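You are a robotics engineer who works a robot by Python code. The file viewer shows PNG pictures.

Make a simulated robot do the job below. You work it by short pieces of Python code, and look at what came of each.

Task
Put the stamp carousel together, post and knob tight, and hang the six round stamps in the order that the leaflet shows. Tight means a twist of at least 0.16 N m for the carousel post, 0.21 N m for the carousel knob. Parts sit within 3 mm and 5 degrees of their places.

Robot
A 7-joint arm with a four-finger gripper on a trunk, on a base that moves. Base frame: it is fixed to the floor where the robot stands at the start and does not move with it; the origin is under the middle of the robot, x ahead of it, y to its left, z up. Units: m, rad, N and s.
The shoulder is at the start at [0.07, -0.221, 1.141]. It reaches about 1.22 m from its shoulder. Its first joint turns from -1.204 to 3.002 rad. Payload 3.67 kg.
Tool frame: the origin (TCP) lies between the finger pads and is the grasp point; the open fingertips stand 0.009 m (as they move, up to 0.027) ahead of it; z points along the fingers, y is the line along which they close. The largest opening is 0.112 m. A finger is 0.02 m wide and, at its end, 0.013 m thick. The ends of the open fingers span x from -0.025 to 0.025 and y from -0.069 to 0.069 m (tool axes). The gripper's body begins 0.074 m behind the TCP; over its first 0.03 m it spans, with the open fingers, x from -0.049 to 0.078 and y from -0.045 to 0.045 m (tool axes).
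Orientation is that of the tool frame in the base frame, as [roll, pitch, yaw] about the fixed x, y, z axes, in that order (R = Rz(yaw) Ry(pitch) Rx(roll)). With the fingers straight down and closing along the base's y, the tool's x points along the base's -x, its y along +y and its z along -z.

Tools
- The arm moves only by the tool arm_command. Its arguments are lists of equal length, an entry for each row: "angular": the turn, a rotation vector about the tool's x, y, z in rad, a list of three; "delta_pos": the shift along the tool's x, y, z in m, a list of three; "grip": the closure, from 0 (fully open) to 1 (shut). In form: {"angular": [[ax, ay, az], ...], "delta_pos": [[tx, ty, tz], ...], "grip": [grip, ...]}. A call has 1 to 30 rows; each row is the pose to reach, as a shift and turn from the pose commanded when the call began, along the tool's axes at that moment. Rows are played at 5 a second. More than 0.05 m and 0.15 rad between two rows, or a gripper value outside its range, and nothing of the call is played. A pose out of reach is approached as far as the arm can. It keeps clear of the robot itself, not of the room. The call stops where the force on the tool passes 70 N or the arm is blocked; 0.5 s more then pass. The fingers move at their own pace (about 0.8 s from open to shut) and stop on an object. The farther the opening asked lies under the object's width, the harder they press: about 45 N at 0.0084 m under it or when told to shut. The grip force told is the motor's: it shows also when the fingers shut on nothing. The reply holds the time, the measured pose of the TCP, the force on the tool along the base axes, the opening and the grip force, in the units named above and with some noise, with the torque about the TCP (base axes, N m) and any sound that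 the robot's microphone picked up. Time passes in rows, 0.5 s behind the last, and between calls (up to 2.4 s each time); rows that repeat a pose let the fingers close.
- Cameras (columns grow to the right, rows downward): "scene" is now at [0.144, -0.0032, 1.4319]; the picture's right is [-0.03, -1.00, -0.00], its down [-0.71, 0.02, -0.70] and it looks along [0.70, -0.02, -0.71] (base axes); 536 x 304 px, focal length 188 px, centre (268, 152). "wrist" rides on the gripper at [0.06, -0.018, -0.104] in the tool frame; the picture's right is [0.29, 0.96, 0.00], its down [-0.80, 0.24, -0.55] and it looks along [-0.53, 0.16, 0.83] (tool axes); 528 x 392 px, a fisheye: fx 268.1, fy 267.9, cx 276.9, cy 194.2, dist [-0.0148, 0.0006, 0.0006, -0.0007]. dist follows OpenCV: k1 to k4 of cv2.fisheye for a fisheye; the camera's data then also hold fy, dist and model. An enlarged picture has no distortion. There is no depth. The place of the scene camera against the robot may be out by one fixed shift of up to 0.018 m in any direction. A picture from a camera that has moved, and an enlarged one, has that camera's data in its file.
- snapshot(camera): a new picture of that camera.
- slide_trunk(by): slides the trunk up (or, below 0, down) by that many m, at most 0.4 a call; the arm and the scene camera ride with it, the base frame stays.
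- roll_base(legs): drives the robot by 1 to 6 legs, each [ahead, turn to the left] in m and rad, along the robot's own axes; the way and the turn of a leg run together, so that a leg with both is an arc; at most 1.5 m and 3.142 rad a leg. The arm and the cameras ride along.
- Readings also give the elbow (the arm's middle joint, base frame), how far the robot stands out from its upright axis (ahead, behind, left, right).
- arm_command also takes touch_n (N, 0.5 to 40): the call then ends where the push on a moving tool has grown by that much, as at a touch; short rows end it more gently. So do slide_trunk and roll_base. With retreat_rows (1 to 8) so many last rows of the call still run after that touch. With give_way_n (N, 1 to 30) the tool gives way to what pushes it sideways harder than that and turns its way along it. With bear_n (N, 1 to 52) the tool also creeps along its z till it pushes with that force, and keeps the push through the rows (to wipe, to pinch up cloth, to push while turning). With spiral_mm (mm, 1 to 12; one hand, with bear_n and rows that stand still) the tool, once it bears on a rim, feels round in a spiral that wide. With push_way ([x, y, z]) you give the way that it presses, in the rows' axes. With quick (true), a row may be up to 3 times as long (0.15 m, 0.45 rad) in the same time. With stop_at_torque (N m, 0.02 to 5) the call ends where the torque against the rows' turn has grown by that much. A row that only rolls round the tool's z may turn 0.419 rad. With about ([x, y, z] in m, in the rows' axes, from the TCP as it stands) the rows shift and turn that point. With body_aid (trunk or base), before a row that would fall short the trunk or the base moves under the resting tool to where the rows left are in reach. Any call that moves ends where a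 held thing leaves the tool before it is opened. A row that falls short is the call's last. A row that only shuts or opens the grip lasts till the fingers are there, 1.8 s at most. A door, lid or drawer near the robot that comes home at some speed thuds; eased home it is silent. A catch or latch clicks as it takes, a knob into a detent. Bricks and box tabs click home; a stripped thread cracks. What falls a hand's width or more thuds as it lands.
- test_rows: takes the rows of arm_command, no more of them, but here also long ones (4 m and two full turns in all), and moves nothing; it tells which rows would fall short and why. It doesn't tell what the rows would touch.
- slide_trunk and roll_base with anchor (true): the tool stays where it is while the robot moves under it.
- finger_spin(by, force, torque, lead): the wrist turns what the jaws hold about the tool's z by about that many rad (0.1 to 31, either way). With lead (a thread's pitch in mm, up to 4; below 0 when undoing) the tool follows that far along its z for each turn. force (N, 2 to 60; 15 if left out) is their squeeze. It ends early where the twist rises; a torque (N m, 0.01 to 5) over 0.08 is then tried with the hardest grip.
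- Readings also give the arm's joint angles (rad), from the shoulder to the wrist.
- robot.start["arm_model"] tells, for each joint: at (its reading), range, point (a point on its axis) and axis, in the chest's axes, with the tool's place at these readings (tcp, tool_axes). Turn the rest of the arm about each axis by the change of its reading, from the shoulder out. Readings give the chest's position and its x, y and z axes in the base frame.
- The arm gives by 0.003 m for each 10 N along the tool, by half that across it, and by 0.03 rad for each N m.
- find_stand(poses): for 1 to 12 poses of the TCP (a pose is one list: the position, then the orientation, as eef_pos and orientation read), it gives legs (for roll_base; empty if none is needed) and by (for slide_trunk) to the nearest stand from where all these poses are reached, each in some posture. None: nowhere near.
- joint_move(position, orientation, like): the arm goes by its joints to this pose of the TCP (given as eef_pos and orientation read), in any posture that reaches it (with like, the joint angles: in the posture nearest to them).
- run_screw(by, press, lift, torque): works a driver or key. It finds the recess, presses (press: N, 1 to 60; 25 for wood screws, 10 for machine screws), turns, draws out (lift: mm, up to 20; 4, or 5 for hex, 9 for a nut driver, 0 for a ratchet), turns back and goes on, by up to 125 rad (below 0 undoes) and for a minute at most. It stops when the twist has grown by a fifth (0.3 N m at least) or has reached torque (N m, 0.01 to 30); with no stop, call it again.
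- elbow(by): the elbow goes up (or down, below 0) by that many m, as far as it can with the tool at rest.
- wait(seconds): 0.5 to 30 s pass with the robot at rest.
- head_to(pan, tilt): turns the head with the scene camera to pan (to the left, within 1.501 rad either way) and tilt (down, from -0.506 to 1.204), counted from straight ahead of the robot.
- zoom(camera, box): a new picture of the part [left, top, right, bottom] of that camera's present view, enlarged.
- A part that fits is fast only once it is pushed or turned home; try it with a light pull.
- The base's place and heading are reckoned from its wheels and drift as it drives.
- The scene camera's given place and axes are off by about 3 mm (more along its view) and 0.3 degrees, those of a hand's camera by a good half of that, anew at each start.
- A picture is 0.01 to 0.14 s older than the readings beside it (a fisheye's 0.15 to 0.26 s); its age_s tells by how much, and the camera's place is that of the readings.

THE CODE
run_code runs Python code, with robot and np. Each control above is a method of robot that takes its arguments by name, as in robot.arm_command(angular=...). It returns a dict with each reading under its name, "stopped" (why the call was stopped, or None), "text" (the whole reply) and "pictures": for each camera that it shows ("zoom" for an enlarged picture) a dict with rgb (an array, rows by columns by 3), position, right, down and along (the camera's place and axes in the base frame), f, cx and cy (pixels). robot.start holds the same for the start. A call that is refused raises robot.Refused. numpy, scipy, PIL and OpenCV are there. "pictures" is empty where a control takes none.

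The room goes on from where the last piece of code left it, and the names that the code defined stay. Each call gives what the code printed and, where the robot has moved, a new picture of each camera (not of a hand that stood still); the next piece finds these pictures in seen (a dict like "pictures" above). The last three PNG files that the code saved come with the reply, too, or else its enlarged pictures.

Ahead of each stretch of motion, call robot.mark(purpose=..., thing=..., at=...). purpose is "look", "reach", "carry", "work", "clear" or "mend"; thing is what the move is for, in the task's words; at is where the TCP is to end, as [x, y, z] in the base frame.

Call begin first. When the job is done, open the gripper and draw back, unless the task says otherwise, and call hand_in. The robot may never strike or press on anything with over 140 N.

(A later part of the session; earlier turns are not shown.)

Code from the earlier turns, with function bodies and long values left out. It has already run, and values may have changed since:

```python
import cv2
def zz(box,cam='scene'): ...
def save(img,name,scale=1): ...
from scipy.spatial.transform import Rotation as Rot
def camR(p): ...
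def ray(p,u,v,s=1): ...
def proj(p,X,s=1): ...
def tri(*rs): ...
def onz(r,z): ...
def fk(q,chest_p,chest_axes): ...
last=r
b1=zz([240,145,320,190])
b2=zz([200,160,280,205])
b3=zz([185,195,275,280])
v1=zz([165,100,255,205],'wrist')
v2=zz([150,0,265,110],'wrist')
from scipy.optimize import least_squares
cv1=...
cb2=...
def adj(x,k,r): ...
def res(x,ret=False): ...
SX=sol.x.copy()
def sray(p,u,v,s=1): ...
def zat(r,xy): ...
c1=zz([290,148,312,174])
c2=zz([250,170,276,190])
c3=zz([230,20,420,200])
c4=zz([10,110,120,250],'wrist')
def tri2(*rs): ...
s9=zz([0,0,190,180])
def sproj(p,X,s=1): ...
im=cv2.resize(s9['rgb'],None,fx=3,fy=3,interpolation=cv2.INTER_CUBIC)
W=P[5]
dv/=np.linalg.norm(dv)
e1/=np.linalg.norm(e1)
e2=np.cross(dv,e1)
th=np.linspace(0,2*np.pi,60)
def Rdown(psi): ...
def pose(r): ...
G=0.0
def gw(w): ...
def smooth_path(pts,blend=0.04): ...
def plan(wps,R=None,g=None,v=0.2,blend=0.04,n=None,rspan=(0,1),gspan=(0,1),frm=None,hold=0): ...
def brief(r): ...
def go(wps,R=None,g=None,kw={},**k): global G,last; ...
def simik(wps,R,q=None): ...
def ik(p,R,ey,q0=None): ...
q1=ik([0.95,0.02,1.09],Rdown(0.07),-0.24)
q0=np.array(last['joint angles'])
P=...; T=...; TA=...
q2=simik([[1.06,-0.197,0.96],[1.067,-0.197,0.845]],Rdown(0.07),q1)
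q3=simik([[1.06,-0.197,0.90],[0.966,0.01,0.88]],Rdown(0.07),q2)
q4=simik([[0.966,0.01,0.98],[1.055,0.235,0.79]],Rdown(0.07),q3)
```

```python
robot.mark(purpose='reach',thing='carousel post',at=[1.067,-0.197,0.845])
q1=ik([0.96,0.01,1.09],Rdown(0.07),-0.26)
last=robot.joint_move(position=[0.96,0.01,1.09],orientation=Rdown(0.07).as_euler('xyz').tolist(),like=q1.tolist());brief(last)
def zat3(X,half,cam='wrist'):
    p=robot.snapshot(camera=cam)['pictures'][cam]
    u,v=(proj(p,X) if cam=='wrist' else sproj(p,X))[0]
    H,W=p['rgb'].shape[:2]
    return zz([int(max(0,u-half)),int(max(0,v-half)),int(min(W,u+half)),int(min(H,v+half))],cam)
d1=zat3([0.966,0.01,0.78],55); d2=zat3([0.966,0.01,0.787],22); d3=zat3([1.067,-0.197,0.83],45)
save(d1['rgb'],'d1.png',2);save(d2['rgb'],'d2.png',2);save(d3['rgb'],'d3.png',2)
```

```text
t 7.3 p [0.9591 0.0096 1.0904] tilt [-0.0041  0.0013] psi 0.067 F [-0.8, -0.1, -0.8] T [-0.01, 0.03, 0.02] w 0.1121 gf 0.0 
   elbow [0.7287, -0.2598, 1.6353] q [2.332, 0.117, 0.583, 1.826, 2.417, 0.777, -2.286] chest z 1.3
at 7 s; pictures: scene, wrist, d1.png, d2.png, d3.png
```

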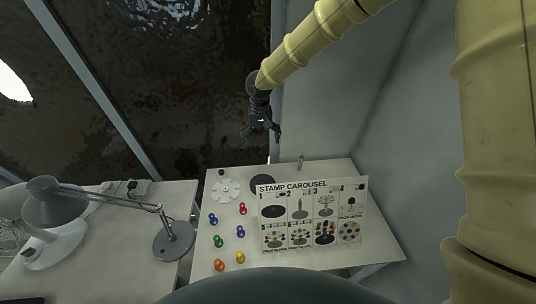

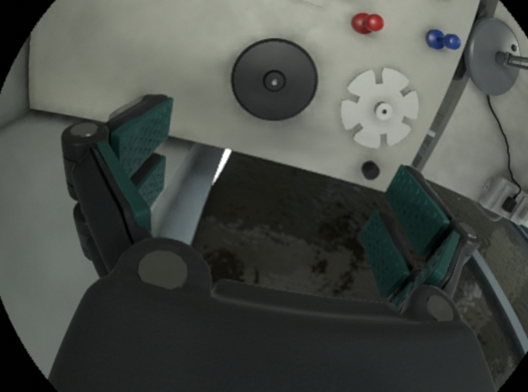

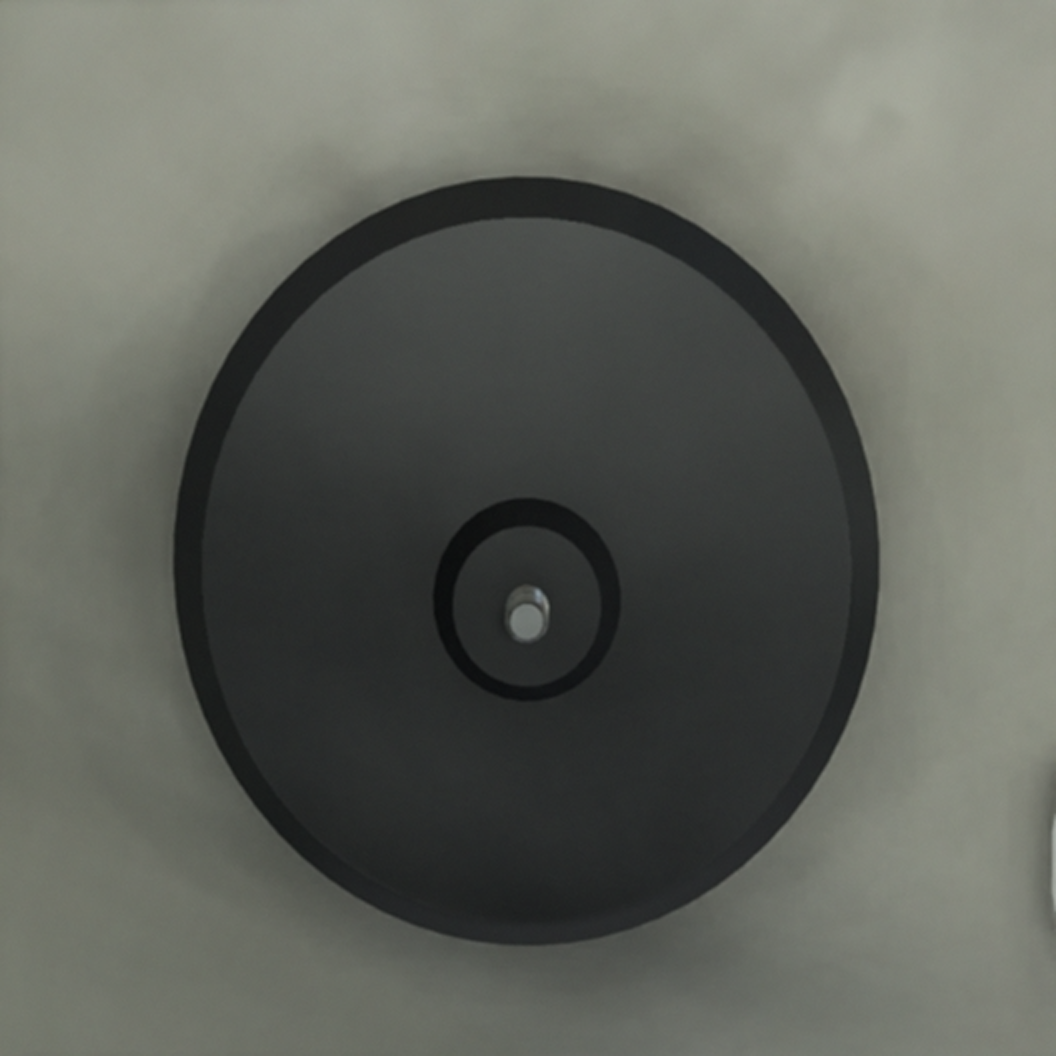

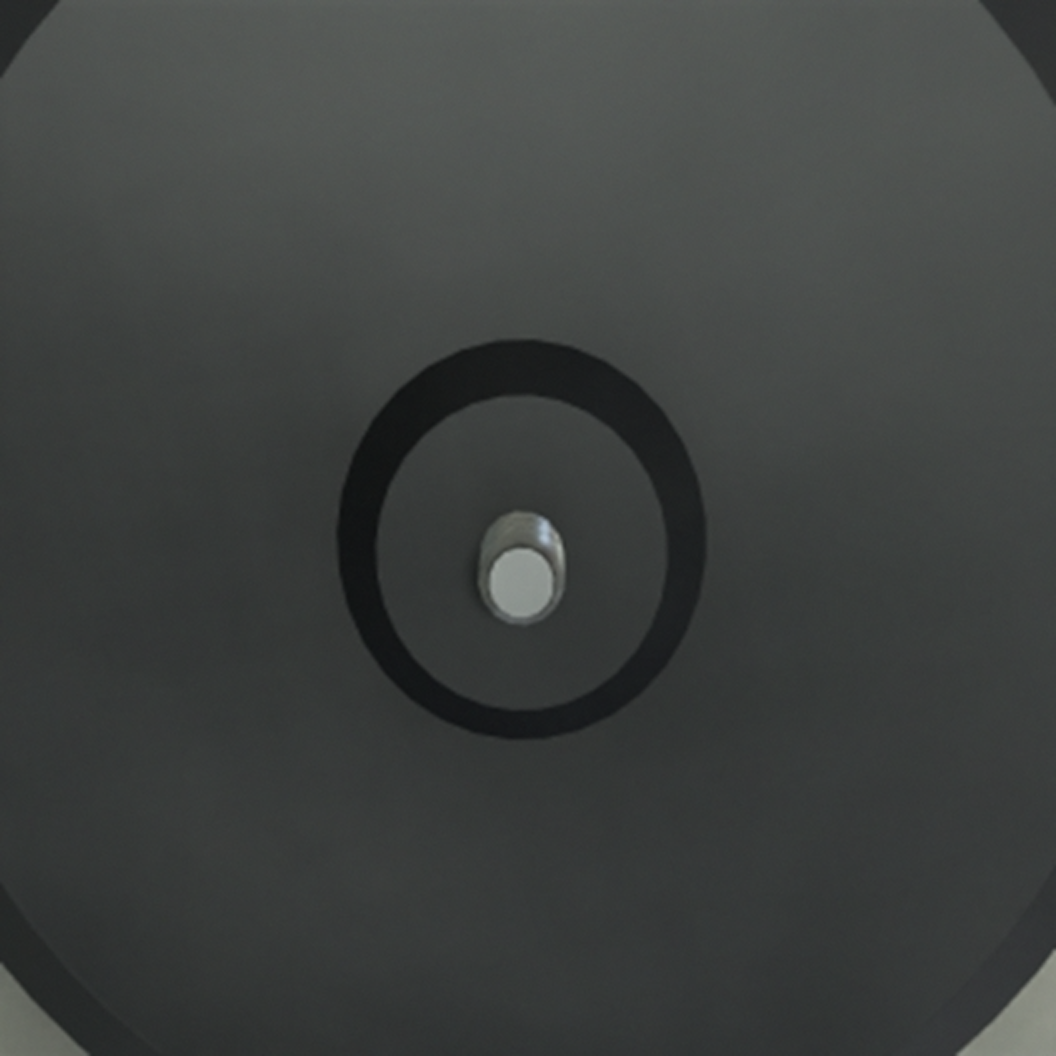

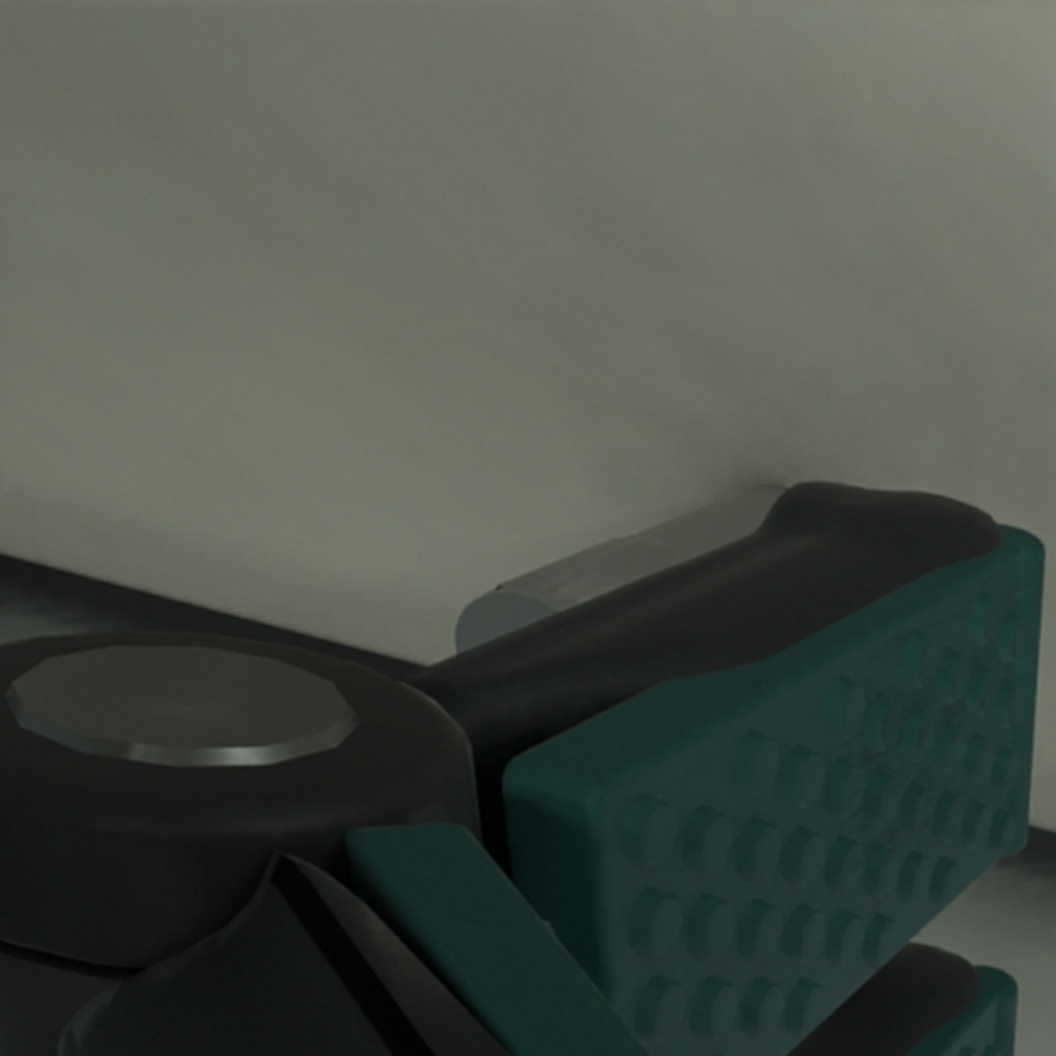

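```python
print('stud top',tri(ray(d2,521,582,2),sray(c2,1356-911.2,293,1.7)))
print('boss top',tri(ray(d2,521,553,2),sray(c2,1357-911.2,336,1.7)))
d4=zat3([0.94,0.198,0.77],48); d5=zat3([1.055,0.235,0.775],22); d6=zz([345,0,470,60],'wrist')
save(d4['rgb'],'d4.png',2);save(d5['rgb'],'d5.png',2);save(d6['rgb'],'d6.png',2)
for p in (d1,d2,d4,d5): print(p['position'],p['along'])
pA=last
```

```text
stud top (array([0.9672, 0.0096, 0.7954]), [0.0008, 0.0008])
boss top (array([0.9671, 0.0095, 0.7811]), [0.0009, 0.0009])
[ 0.9029 -0.0124  1.1943] [ 0.5156  0.1952 -0.8343]
[ 0.9029 -0.0124  1.1943] [ 0.5156  0.1952 -0.8343]
[ 0.9029 -0.0124  1.1943] [ 0.5156  0.1952 -0.8343]
[ 0.9029 -0.0124  1.1943] [ 0.5156  0.1952 -0.8343]
at 7 s; pictures: d4.png, d5.png, d6.png
```

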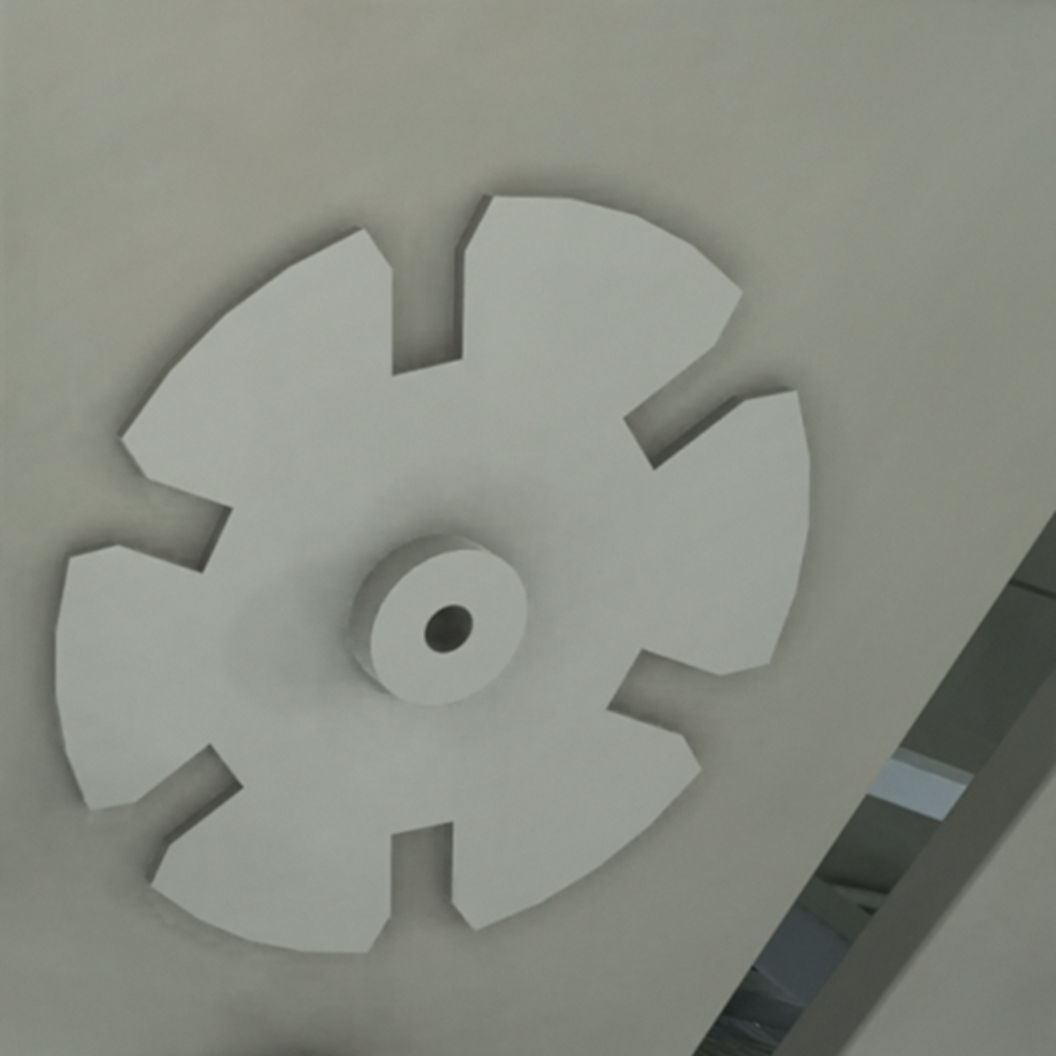

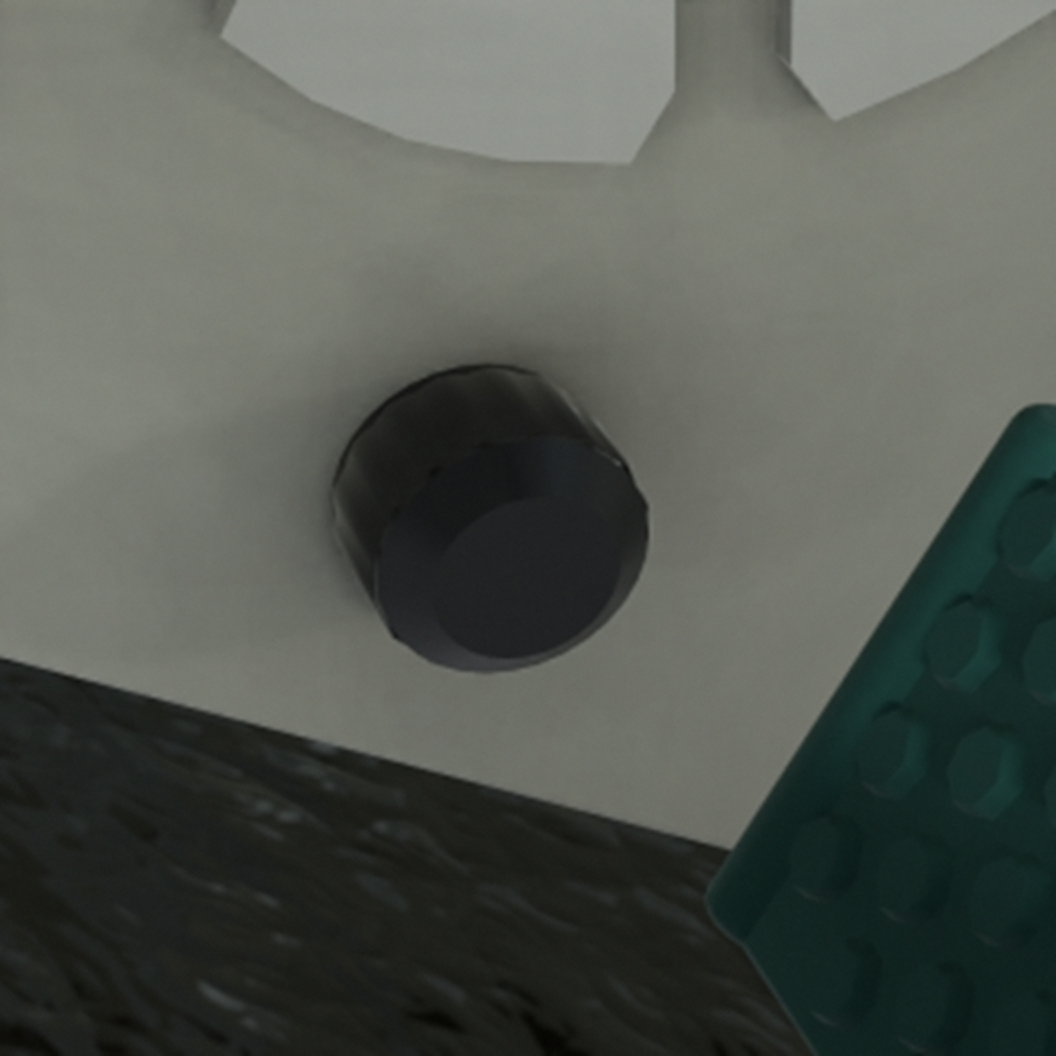

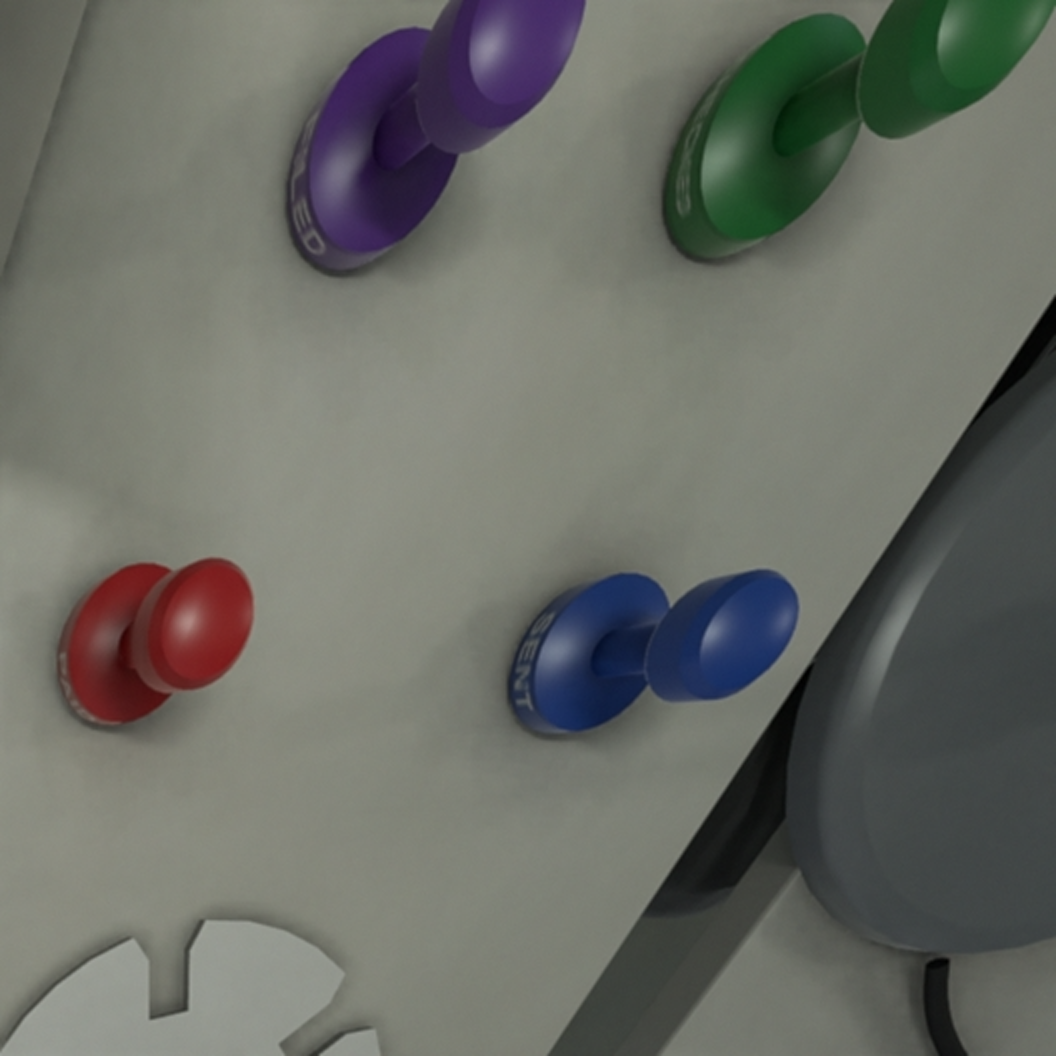

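```python
cd4=[(233,508),(203,573),(393,376),(463,358),(623,418),(654,470),(641,649),(606,709),(453,821),(391,834),(243,787),(210,744),(448.5,629)]
for a,b in zip(cv1,cd4): print(tri(ray(v1,*a,1.7),ray(d4,*b,2)))
print('knob',tri(ray(d5,529,577,2),ray(v1,515,766,1.7)))
print('red',tri(ray(d6,200,624,2),sray(b3,779,90,2.5)))
print('blue',tri(ray(d6,745,630,2),ray(v2,1571-897.6,773,1.7)))
go([[1.025,-0.13,1.0],[1.055,-0.197,0.945]],Rdown(0.07),g=gw(0.06),v=0.2,blend=0.08)
e1=zat3([1.067,-0.197,0.85],65);save(e1['rgb'],'e1.png',2)
e2=zat3([0.967,0.01,0.79],35);save(e2['rgb'],'e2.png',2)
e3=zat3([1.067,-0.197,0.9],25,'scene');save(e3['rgb'],'e3.png',2)
```

```text
(array([0.9384, 0.1501, 0.762 ]), [0.0004, 0.0004])
(array([0.9513, 0.1509, 0.7621]), [0.0005, 0.0005])
(array([0.9066, 0.1663, 0.7615]), [0.0006, 0.0006])
(array([0.8993, 0.1769, 0.7621]), [0.0004, 0.0004])
(array([0.8975, 0.2126, 0.761 ]), [0.0005, 0.0005])
(array([0.9032, 0.2239, 0.7615]), [0.0005, 0.0005])
(array([0.9331, 0.2437, 0.761 ]), [0.0003, 0.0003])
(array([0.9459, 0.2445, 0.761 ]), [0.0004, 0.0004])
(array([0.9778, 0.2286, 0.7613]), [0.0002, 0.0002])
(array([0.9848, 0.2176, 0.7615]), [0.0002, 0.0002])
(array([0.987, 0.182, 0.762]), [0.0002, 0.0002])
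(array([0.9812, 0.1704, 0.7622]), [0.0003, 0.0003])
(array([0.9421, 0.1973, 0.7748]), [0.0005, 0.0005])
knob (array([1.0551, 0.2356, 0.7803]), [0.0004, 0.0004])
red (array([0.8233, 0.1028, 0.8199]), [0.0005, 0.0005])
blue (array([0.7749, 0.2311, 0.8206]), [0.0013, 0.0013])
t 10.5 p [ 1.0579 -0.1962  0.9457] tilt [0.0049 0.0009] psi 0.071 F [0.4, 0.1, 0.0] T [0.03, -0.01, 0.03] w 0.0586 gf 0.0 
   elbow [0.7771, -0.3751, 1.5163] q [2.089, 0.333, 0.408, 1.635, 2.272, 0.702, -2.552] chest z 1.2997  
    {"joints allow a turn about the tool's z of": [5.934, -0.524]}
at 11 s; pictures: scene, wrist, e1.png, e2.png, e3.png
```

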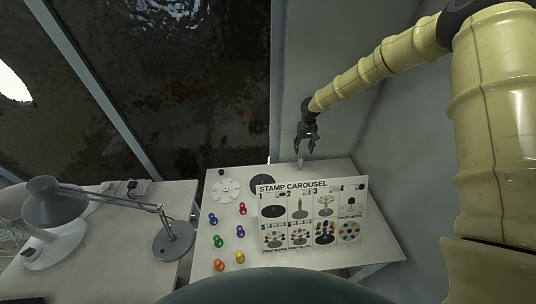

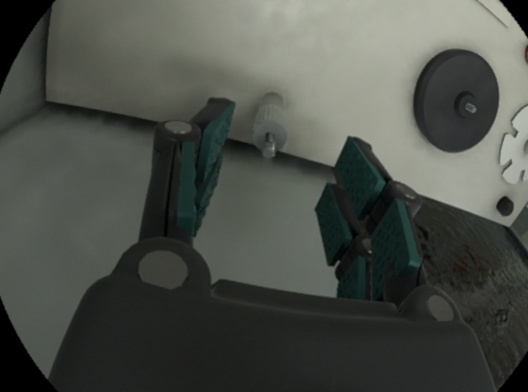

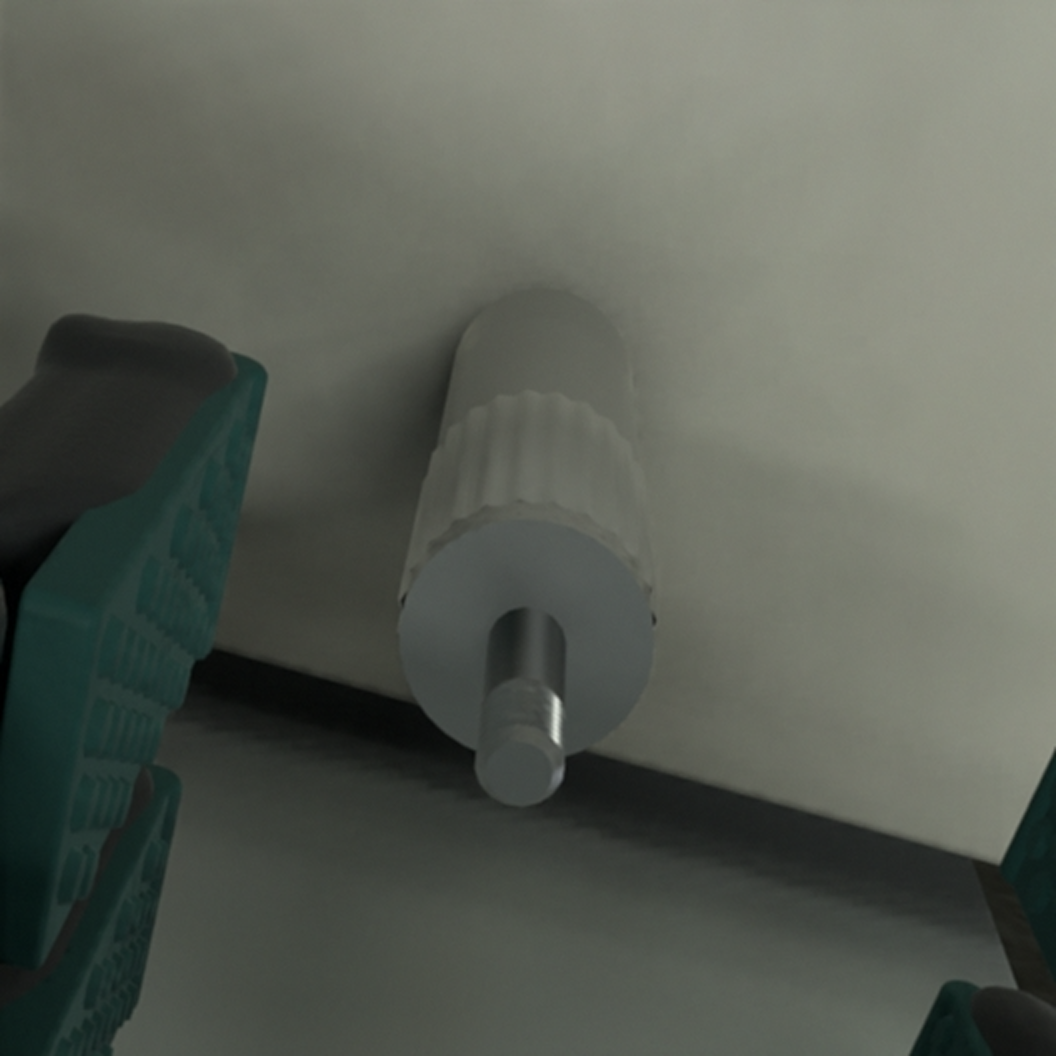

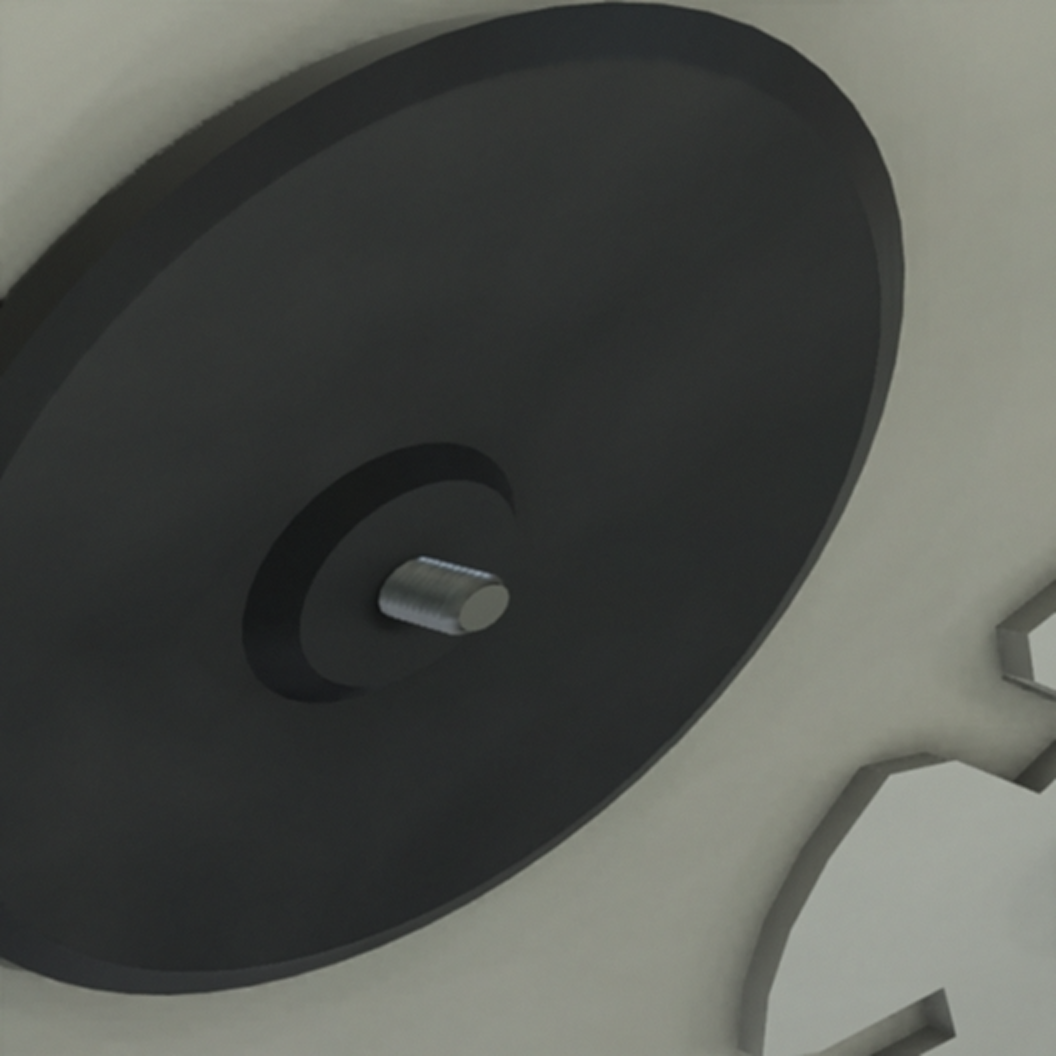

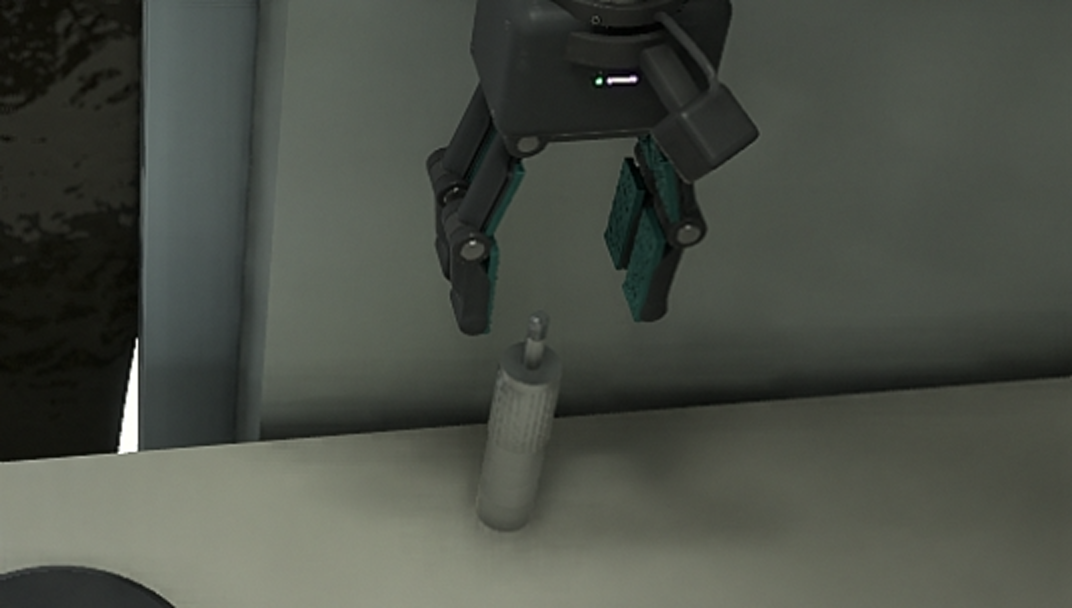

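```python
print('stud',tri(ray(d2,521,582,2),ray(e2,483,607,2)))
print('boss',tri(ray(d2,521,553,2),ray(e2,409,584,2)))
print('slotA',tri(ray(d4,233,508,2),ray(e2,944,988,2)),tri(ray(d4,203,573,2),ray(e2,944,988,2)),tri(ray(d4,210,744,2),ray(e2,944,988,2)),tri(ray(d4,243,787,2),ray(e2,955,1035,2)))
print('tip',tri(ray(e1,519,773,2),ray(c4,633,540,2)),tri(ray(e1,519,773,2),sray(c1,483,103,1.7)))
print('top',tri(ray(e1,526,640,2),sray(c1,468,180,1.7)))
# all tracks: key -> view
T_={}
for i in range(14):
    T_['wh%d'%i]=[('w1',ray(v1,*cv1[i],1.7)),('s1',ray(b2,*cb2[i],2.5))]+([('w2',ray(d4,*cd4[i],2))] if i<13 else [])
T_['wh11'].append(('w3',ray(e2,944,988,2)));T_['wh10'].append(('w3',ray(e2,955,1035,2)))
T_['stud']=[('w2',ray(d2,521,582,2)),('w3',ray(e2,483,607,2)),('s1',ray(c2,1356-911.2,293,1.7))]
T_['boss']=[('w2',ray(d2,521,553,2)),('w3',ray(e2,409,584,2))]
T_['tip']=[('w3',ray(e1,519,773,2)),('w1',ray(c4,633,540,2)),('s1',ray(c1,483,103,1.7))]
T_['top']=[('w3',ray(e1,526,640,2)),('s1',ray(c1,468,180,1.7))]
T_['knob']=[('w2',ray(d5,529,577,2)),('w1',ray(v1,515,766,1.7)),('s1',ray(b2,356,181,2.5))]
T_['leaf']=[('s1',ray(b2,934,431,2.5)),('w1',ray(c4,826,173,2))]
T_['tc']=[('s1',ray(c3,620,466,2)),('w1',ray(c4,289,417,2))]
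T_['red']=[('w2',ray(d6,200,624,2)),('s1',ray(b3,779,90,2.5))]
T_['blue']=[('w2',ray(d6,745,630,2)),('w1',ray(v2,1571-897.6,773,1.7)),('s1',ray(b3,504,184,2.5))]
for n,a,b in [('orange',(1514,141),(555,598)),('green',(1519,470),(548,382)),('yellow',(1256,146),(751,524)),('purple',(1253,501),(755,294))]:
    T_[n]=[('w1',ray(v2,a[0]-897.6,a[1],1.7)),('s1',ray(b3,*b,2.5))]
views=['s1','w1','w2','w3']
def adj2(x,k,r):
    o,d=r;i=views.index(k)*6;t=x[i:i+3].copy();w=x[i+3:i+6].copy()
    if k[0]=='w': w=w+x[-3:]
    return o+t,Rot.from_rotvec(w).apply(d)
def res2(x,ret=False):
    out=[];Xs={}
    for n,t in T_.items():
        rs=[adj2(x,k,r) for k,r in t];X,_=tri(*rs);Xs[n]=X
        for o,d in rs: out+=list(np.cross(X-o,d)/np.linalg.norm(X-o)/0.0007)
    if ret: return Xs
    zs=np.array([Xs['wh%d'%i][2] for i in range(12)])
    out+=list((zs-zs.mean())/0.0004)+list((Xs['tip']-Xs['top'])[:2]/0.0004)+[(Xs['wh13'][2]-Xs['tc'][2])/0.002]
    sig=np.r_[[.012]*3,[.005]*3,([.0004]*3+[.0015]*3)*(len(views)-1),[.003]*3]
    return np.r_[out,x/sig]
sol=least_squares(res2,np.zeros(6*len(views)+3),x_scale=0.001);print(sol.x,np.sqrt(np.mean(sol.fun**2)))
XX=res2(sol.x,True)
for k,v in XX.items(): print(k,v)
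```

```text
stud (array([0.9663, 0.0085, 0.8013]), [0.0001, 0.0001])
boss (array([0.966 , 0.0083, 0.7879]), [0.0001, 0.0001])
slotA (array([0.9592, 0.1492, 0.7767]), [0.0219, 0.0219]) (array([0.9655, 0.1493, 0.7772]), [0.0157, 0.0157]) (array([0.9801, 0.1678, 0.7687]), [0.0002, 0.0002]) (array([0.9856, 0.1792, 0.7683]), [0.0003, 0.0003])
tip (array([ 1.0674, -0.1977,  0.8947]), [0.0013, 0.0013]) (array([ 1.0696, -0.1975,  0.8913]), [0.0009, 0.0009])
top (array([ 1.0691, -0.1976,  0.8622]), [0.0006, 0.0006])
[-0.0047  0.0073 -0.0056 -0.0043  0.0024 -0.0016  0.0002 -0.0001 -0.0001 -0.0015 -0.      0.0011 -0.0003  0.0002  0.0004  0.0032  0.0011  0.0019  0.0001
 -0.0002 -0.0003 -0.001  -0.0011 -0.0021  0.0029 -0.0002  0.0034] 0.4771211825160857
wh0 [0.9371 0.1527 0.7651]
wh1 [0.9499 0.1537 0.7651]
wh2 [0.9053 0.1687 0.7646]
wh3 [0.898  0.1793 0.7651]
wh4 [0.896  0.215  0.7649]
wh5 [0.9016 0.2263 0.7649]
wh6 [0.9313 0.246  0.7645]
wh7 [0.9439 0.2472 0.7647]
wh8 [0.9758 0.2311 0.7651]
wh9 [0.9829 0.2204 0.7651]
wh10 [0.9853 0.1847 0.7651]
wh11 [0.9796 0.1734 0.7653]
wh12 [0.9405 0.1999 0.778 ]
wh13 [1.0871 0.326  0.7584]
stud [0.966  0.0117 0.7982]
boss [0.9657 0.0116 0.7846]
tip [ 1.0699 -0.1968  0.8922]
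top [ 1.0694 -0.1969  0.8632]
knob [1.0529 0.2377 0.7845]
leaf [0.7842 0.0345 1.0266]
tc [ 1.1515 -0.5164  0.7583]
red [0.8222 0.1042 0.8221]
blue [0.7744 0.2321 0.825 ]
orange [0.5972 0.1794 0.8264]
green [0.6816 0.1958 0.8269]
yellow [0.622  0.1028 0.8258]
purple [0.718  0.1083 0.8257]
at 11 s; pictures: none, as the robot has not moved
```

```python
SX=np.r_[sol.x[:6],0,0,0]
go([[1.0685,-0.1975,0.905],[1.0685,-0.1975,0.846]],Rdown(0.07),g=gw(0.048),v=0.1,blend=0.02)
f1=zat3([1.069,-0.1975,0.86],110);save(f1['rgb'],'f1.png',2)
```

```text
t 12.5 p [ 1.0674 -0.1973  0.8471] tilt [-0.0001  0.0016] psi 0.072 F [0.0, 0.4, -0.6] T [-0.01, -0.01, 0.0] w 0.0488 gf 0.0 
   elbow [0.8132, -0.3577, 1.4387] q [1.925, 0.297, 0.396, 1.527, 2.251, 0.625, -2.56] chest z 1.3011  
    {"joints allow a turn about the tool's z of": [5.934, -0.524]}
at 13 s; pictures: scene, wrist, f1.png
```

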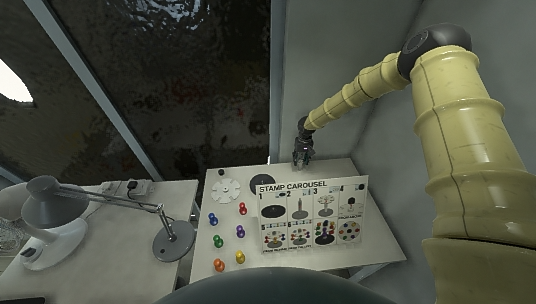

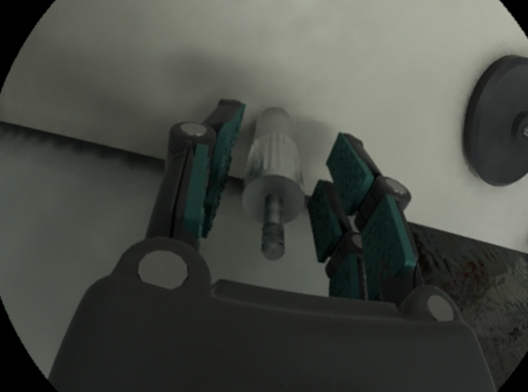

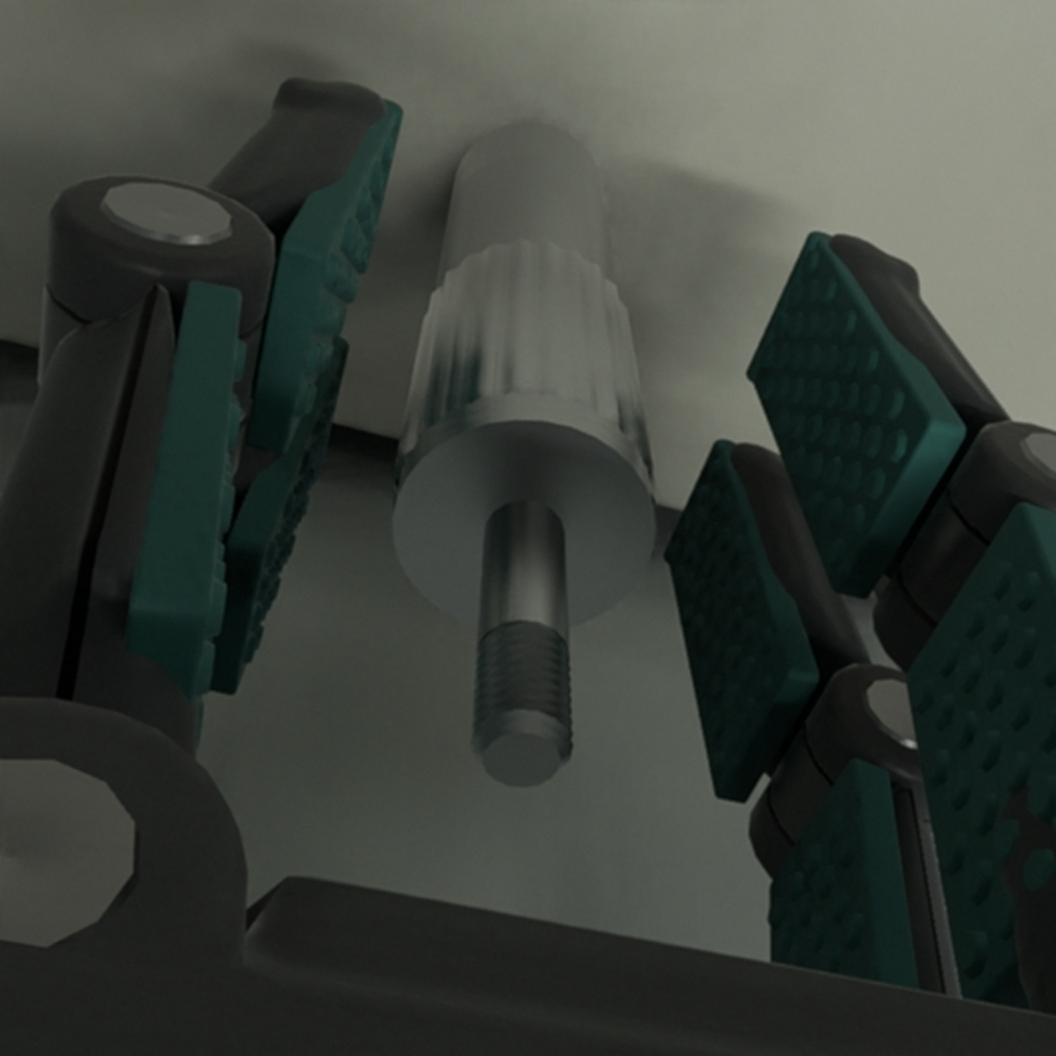

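```python
def totool(X,r=None):
    p,R=pose(r or last);return R.inv().apply(np.array(X)-p)
def tray(pic,u,v,s=1,r=None):
    p,R=pose(r or last);o,d=ray(pic,u,v,s);return R.inv().apply(o-p),R.inv().apply(d)
print(tray(f1,528,528,2))
for n,a,b in [('tip',(519,773),(522,758)),('top',(526,640),(524,527))]:
    X,e=tri(ray(e1,*a,2),ray(f1,*b,2));print(n,X,e,totool(X))
for uv,y in [((815,233),.0244),((749,374),.0244),((722,441),.0244),((665,555),.0244),((402,108),-.0244),((347,343),-.0244),((940,420),.0244),((790,677),.0244),((718,797),.0244)]:
    o,d=tray(f1,*uv,2);print(uv,o+d*(y-o[1])/d[1])
def circ(P):
    P=np.array(P);A=np.c_[2*P[:,:2],np.ones(len(P))];s=np.linalg.lstsq(A,(P[:,:2]**2).sum(1),rcond=None)[0];r=np.sqrt(s[2]+s[0]**2+s[1]**2)
    return s[:2],r,np.std(np.linalg.norm(P[:,:2]-s[:2],axis=1))
for z in (0.858,0.860,0.862,0.864):
    print(z,circ([onz(ray(f1,*uv,2),z) for uv in [(393,522),(525,420),(656,528),(430,452),(620,455),(440,605),(605,610)]]),circ([onz(ray(e1,*uv,2),z) for uv in [(399,636),(526,519),(654,642),(440,727),(615,728)]]))
```

```text
(array([ 0.0584, -0.0177, -0.1027]), array([-0.5514,  0.1576,  0.8192]))
tip [ 1.0723 -0.1965  0.8872] [0.0003, 0.0003] [-0.0049  0.0005 -0.0401]
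top [ 1.0719 -0.1968  0.8561] [0.0003, 0.0003] [-0.0045  0.0002 -0.009 ]
(815, 233) [0.0251 0.0244 0.017 ]
(749, 374) [0.0066 0.0244 0.0177]
(722, 441) [-0.0025  0.0244  0.0166]
(665, 555) [-0.0221  0.0244  0.0184]
(402, 108) [ 0.0094 -0.0244  0.0731]
(347, 343) [-0.0288 -0.0244  0.0674]
(940, 420) [ 0.0264  0.0244 -0.0271]
(790, 677) [-0.0018  0.0244 -0.0266]
(718, 797) [-0.0191  0.0244 -0.026 ]
0.858 (array([ 1.0714, -0.1972]), np.float64(0.01297612524408924), np.float64(0.00010357095000634596)) (array([ 1.0714, -0.1964]), np.float64(0.01313458836170123), np.float64(2.5787378169730098e-05))
0.86 (array([ 1.0701, -0.1977]), np.float64(0.012693420990339144), np.float64(0.00010131450229378846)) (array([ 1.0707, -0.1967]), np.float64(0.012996402266343979), np.float64(2.5516074874955344e-05))
0.862 (array([ 1.0688, -0.1982]), np.float64(0.01241071673671708), np.float64(9.905805458129277e-05)) (array([ 1.0699, -0.1969]), np.float64(0.012858216171061011), np.float64(2.524477158019165e-05))
0.864 (array([ 1.0674, -0.1987]), np.float64(0.012128012483028605), np.float64(9.680160686871764e-05)) (array([ 1.0692, -0.1971]), np.float64(0.01272003007573774), np.float64(2.497346828537929e-05))
at 13 s; pictures: none, as the robot has not moved
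```

```python
def grab(P,ws,R=None):
    global last,G
    p0,R0=pose(last);d=R0.inv().apply(np.array(P)-p0) if P is not None else np.zeros(3)
    a=np.zeros(3) if R is None else (R0.inv()*R).as_rotvec()
    last=robot.arm_command(delta_pos=[d.tolist()]*len(ws),angular=[a.tolist()]*len(ws),grip=[gw(w) for w in ws]);G=gw(ws[-1]);brief(last)
robot.mark(purpose='reach',thing='carousel post',at=[1.071,-0.197,0.843])
grab([1.0708,-0.197,0.843],[0.04,0.032,0.018])
f2=zat3([1.071,-0.197,0.858],110);save(f2['rgb'],'f2.png',2)
f3=zat3([1.071,-0.197,0.85],20,'scene');save(f3['rgb'],'f3.png',2)
```

```text
t 14.0 p [ 1.0701 -0.1978  0.8424] tilt [-0.0028 -0.0028] psi 0.071 F [-0.9, 0.8, 1.2] T [0.02, 0.04, 0.04] w 0.0244 gf 26.8 
   elbow [0.8136, -0.3577, 1.4404] q [1.913, 0.295, 0.401, 1.511, 2.251, 0.634, -2.562] chest z 1.3011  
    {'mean force': [-0.27, 0.17, 0.53], "joints allow a turn about the tool's z of": [5.934, -0.524]}
at 14 s; pictures: scene, wrist, f2.png, f3.png
```

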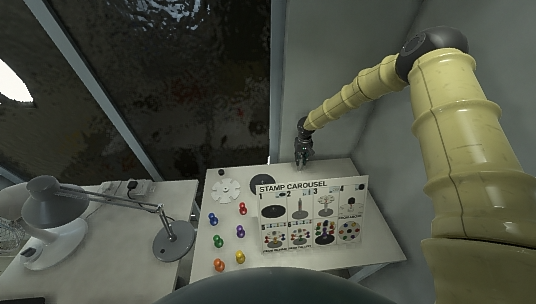

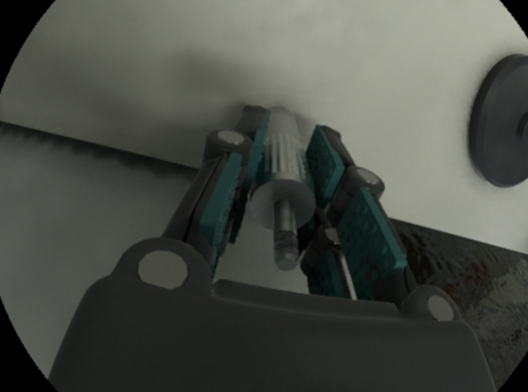

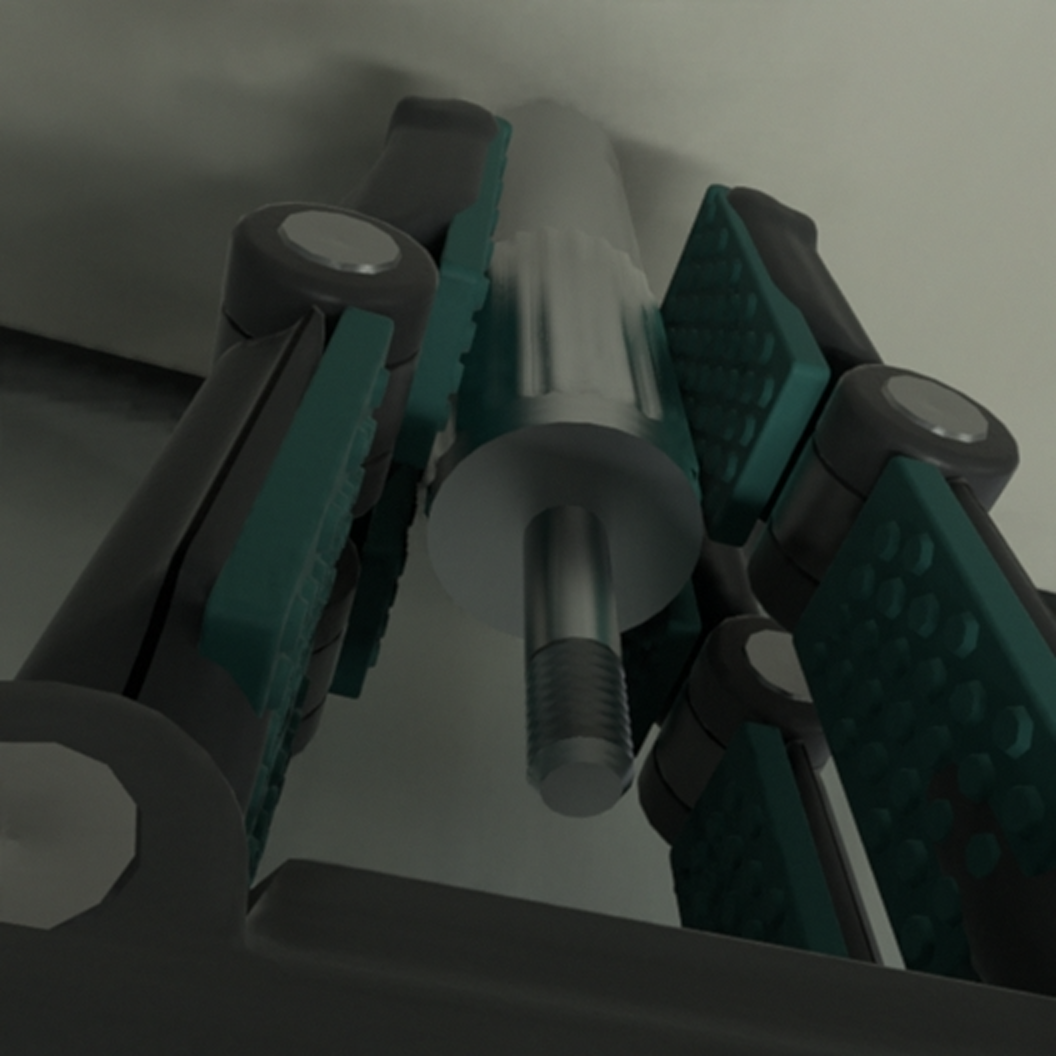

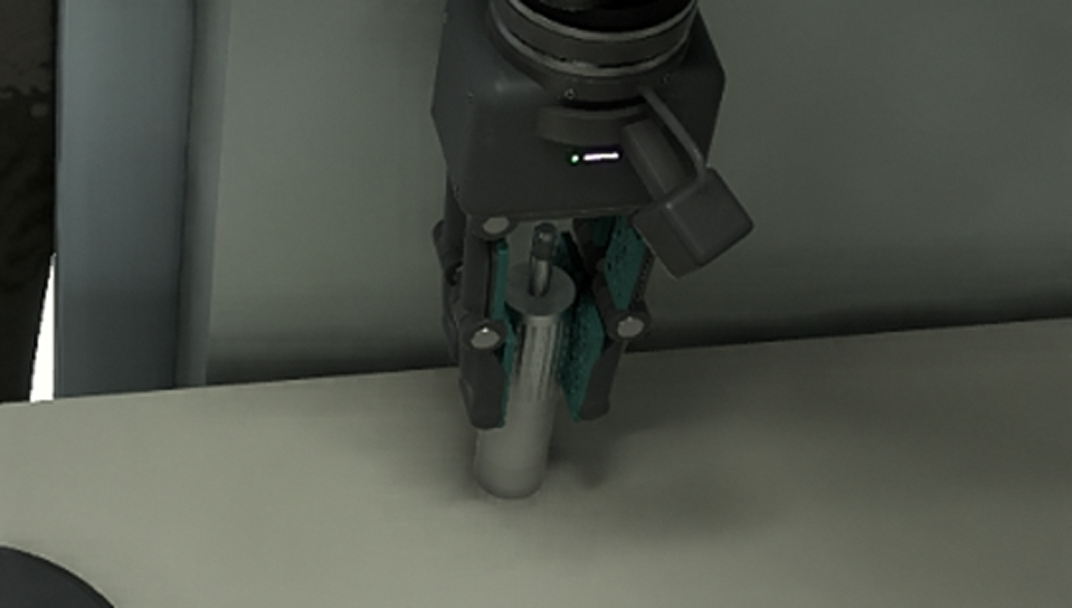

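```python
pg=last
robot.mark(purpose='carry',thing='carousel post',at=[0.966,0.011,0.88])
go([[1.066,-0.197,0.915],[0.966,0.0105,0.925],[0.966,0.0105,0.90]],Rdown(0.07),v=0.18,blend=[0.05,0.02])
g1=zat3(pose(last)[0]+[0,0,0.005],110);save(g1['rgb'],'g1.png',2)
g2=zat3([0.966,0.011,0.805],40);save(g2['rgb'],'g2.png',2)
g3=zat3([0.966,0.011,0.84],16,'scene');save(g3['rgb'],'g3.png',2.5)
```

```text
t 16.7 p [0.9667 0.0113 0.9   ] tilt [-0.0022  0.0024] psi 0.071 F [-0.4, -0.7, -1.8] T [0.04, 0.03, -0.02] w 0.0244 gf 27.2 
   elbow [0.8035, -0.2029, 1.5202] q [2.068, 0.0, 0.461, 1.745, 2.285, 0.538, -2.197] chest z 1.3007  
    {"joints allow a turn about the tool's z of": [5.585, -1.047]}
at 17 s; pictures: scene, wrist, g1.png, g2.png, g3.png
```

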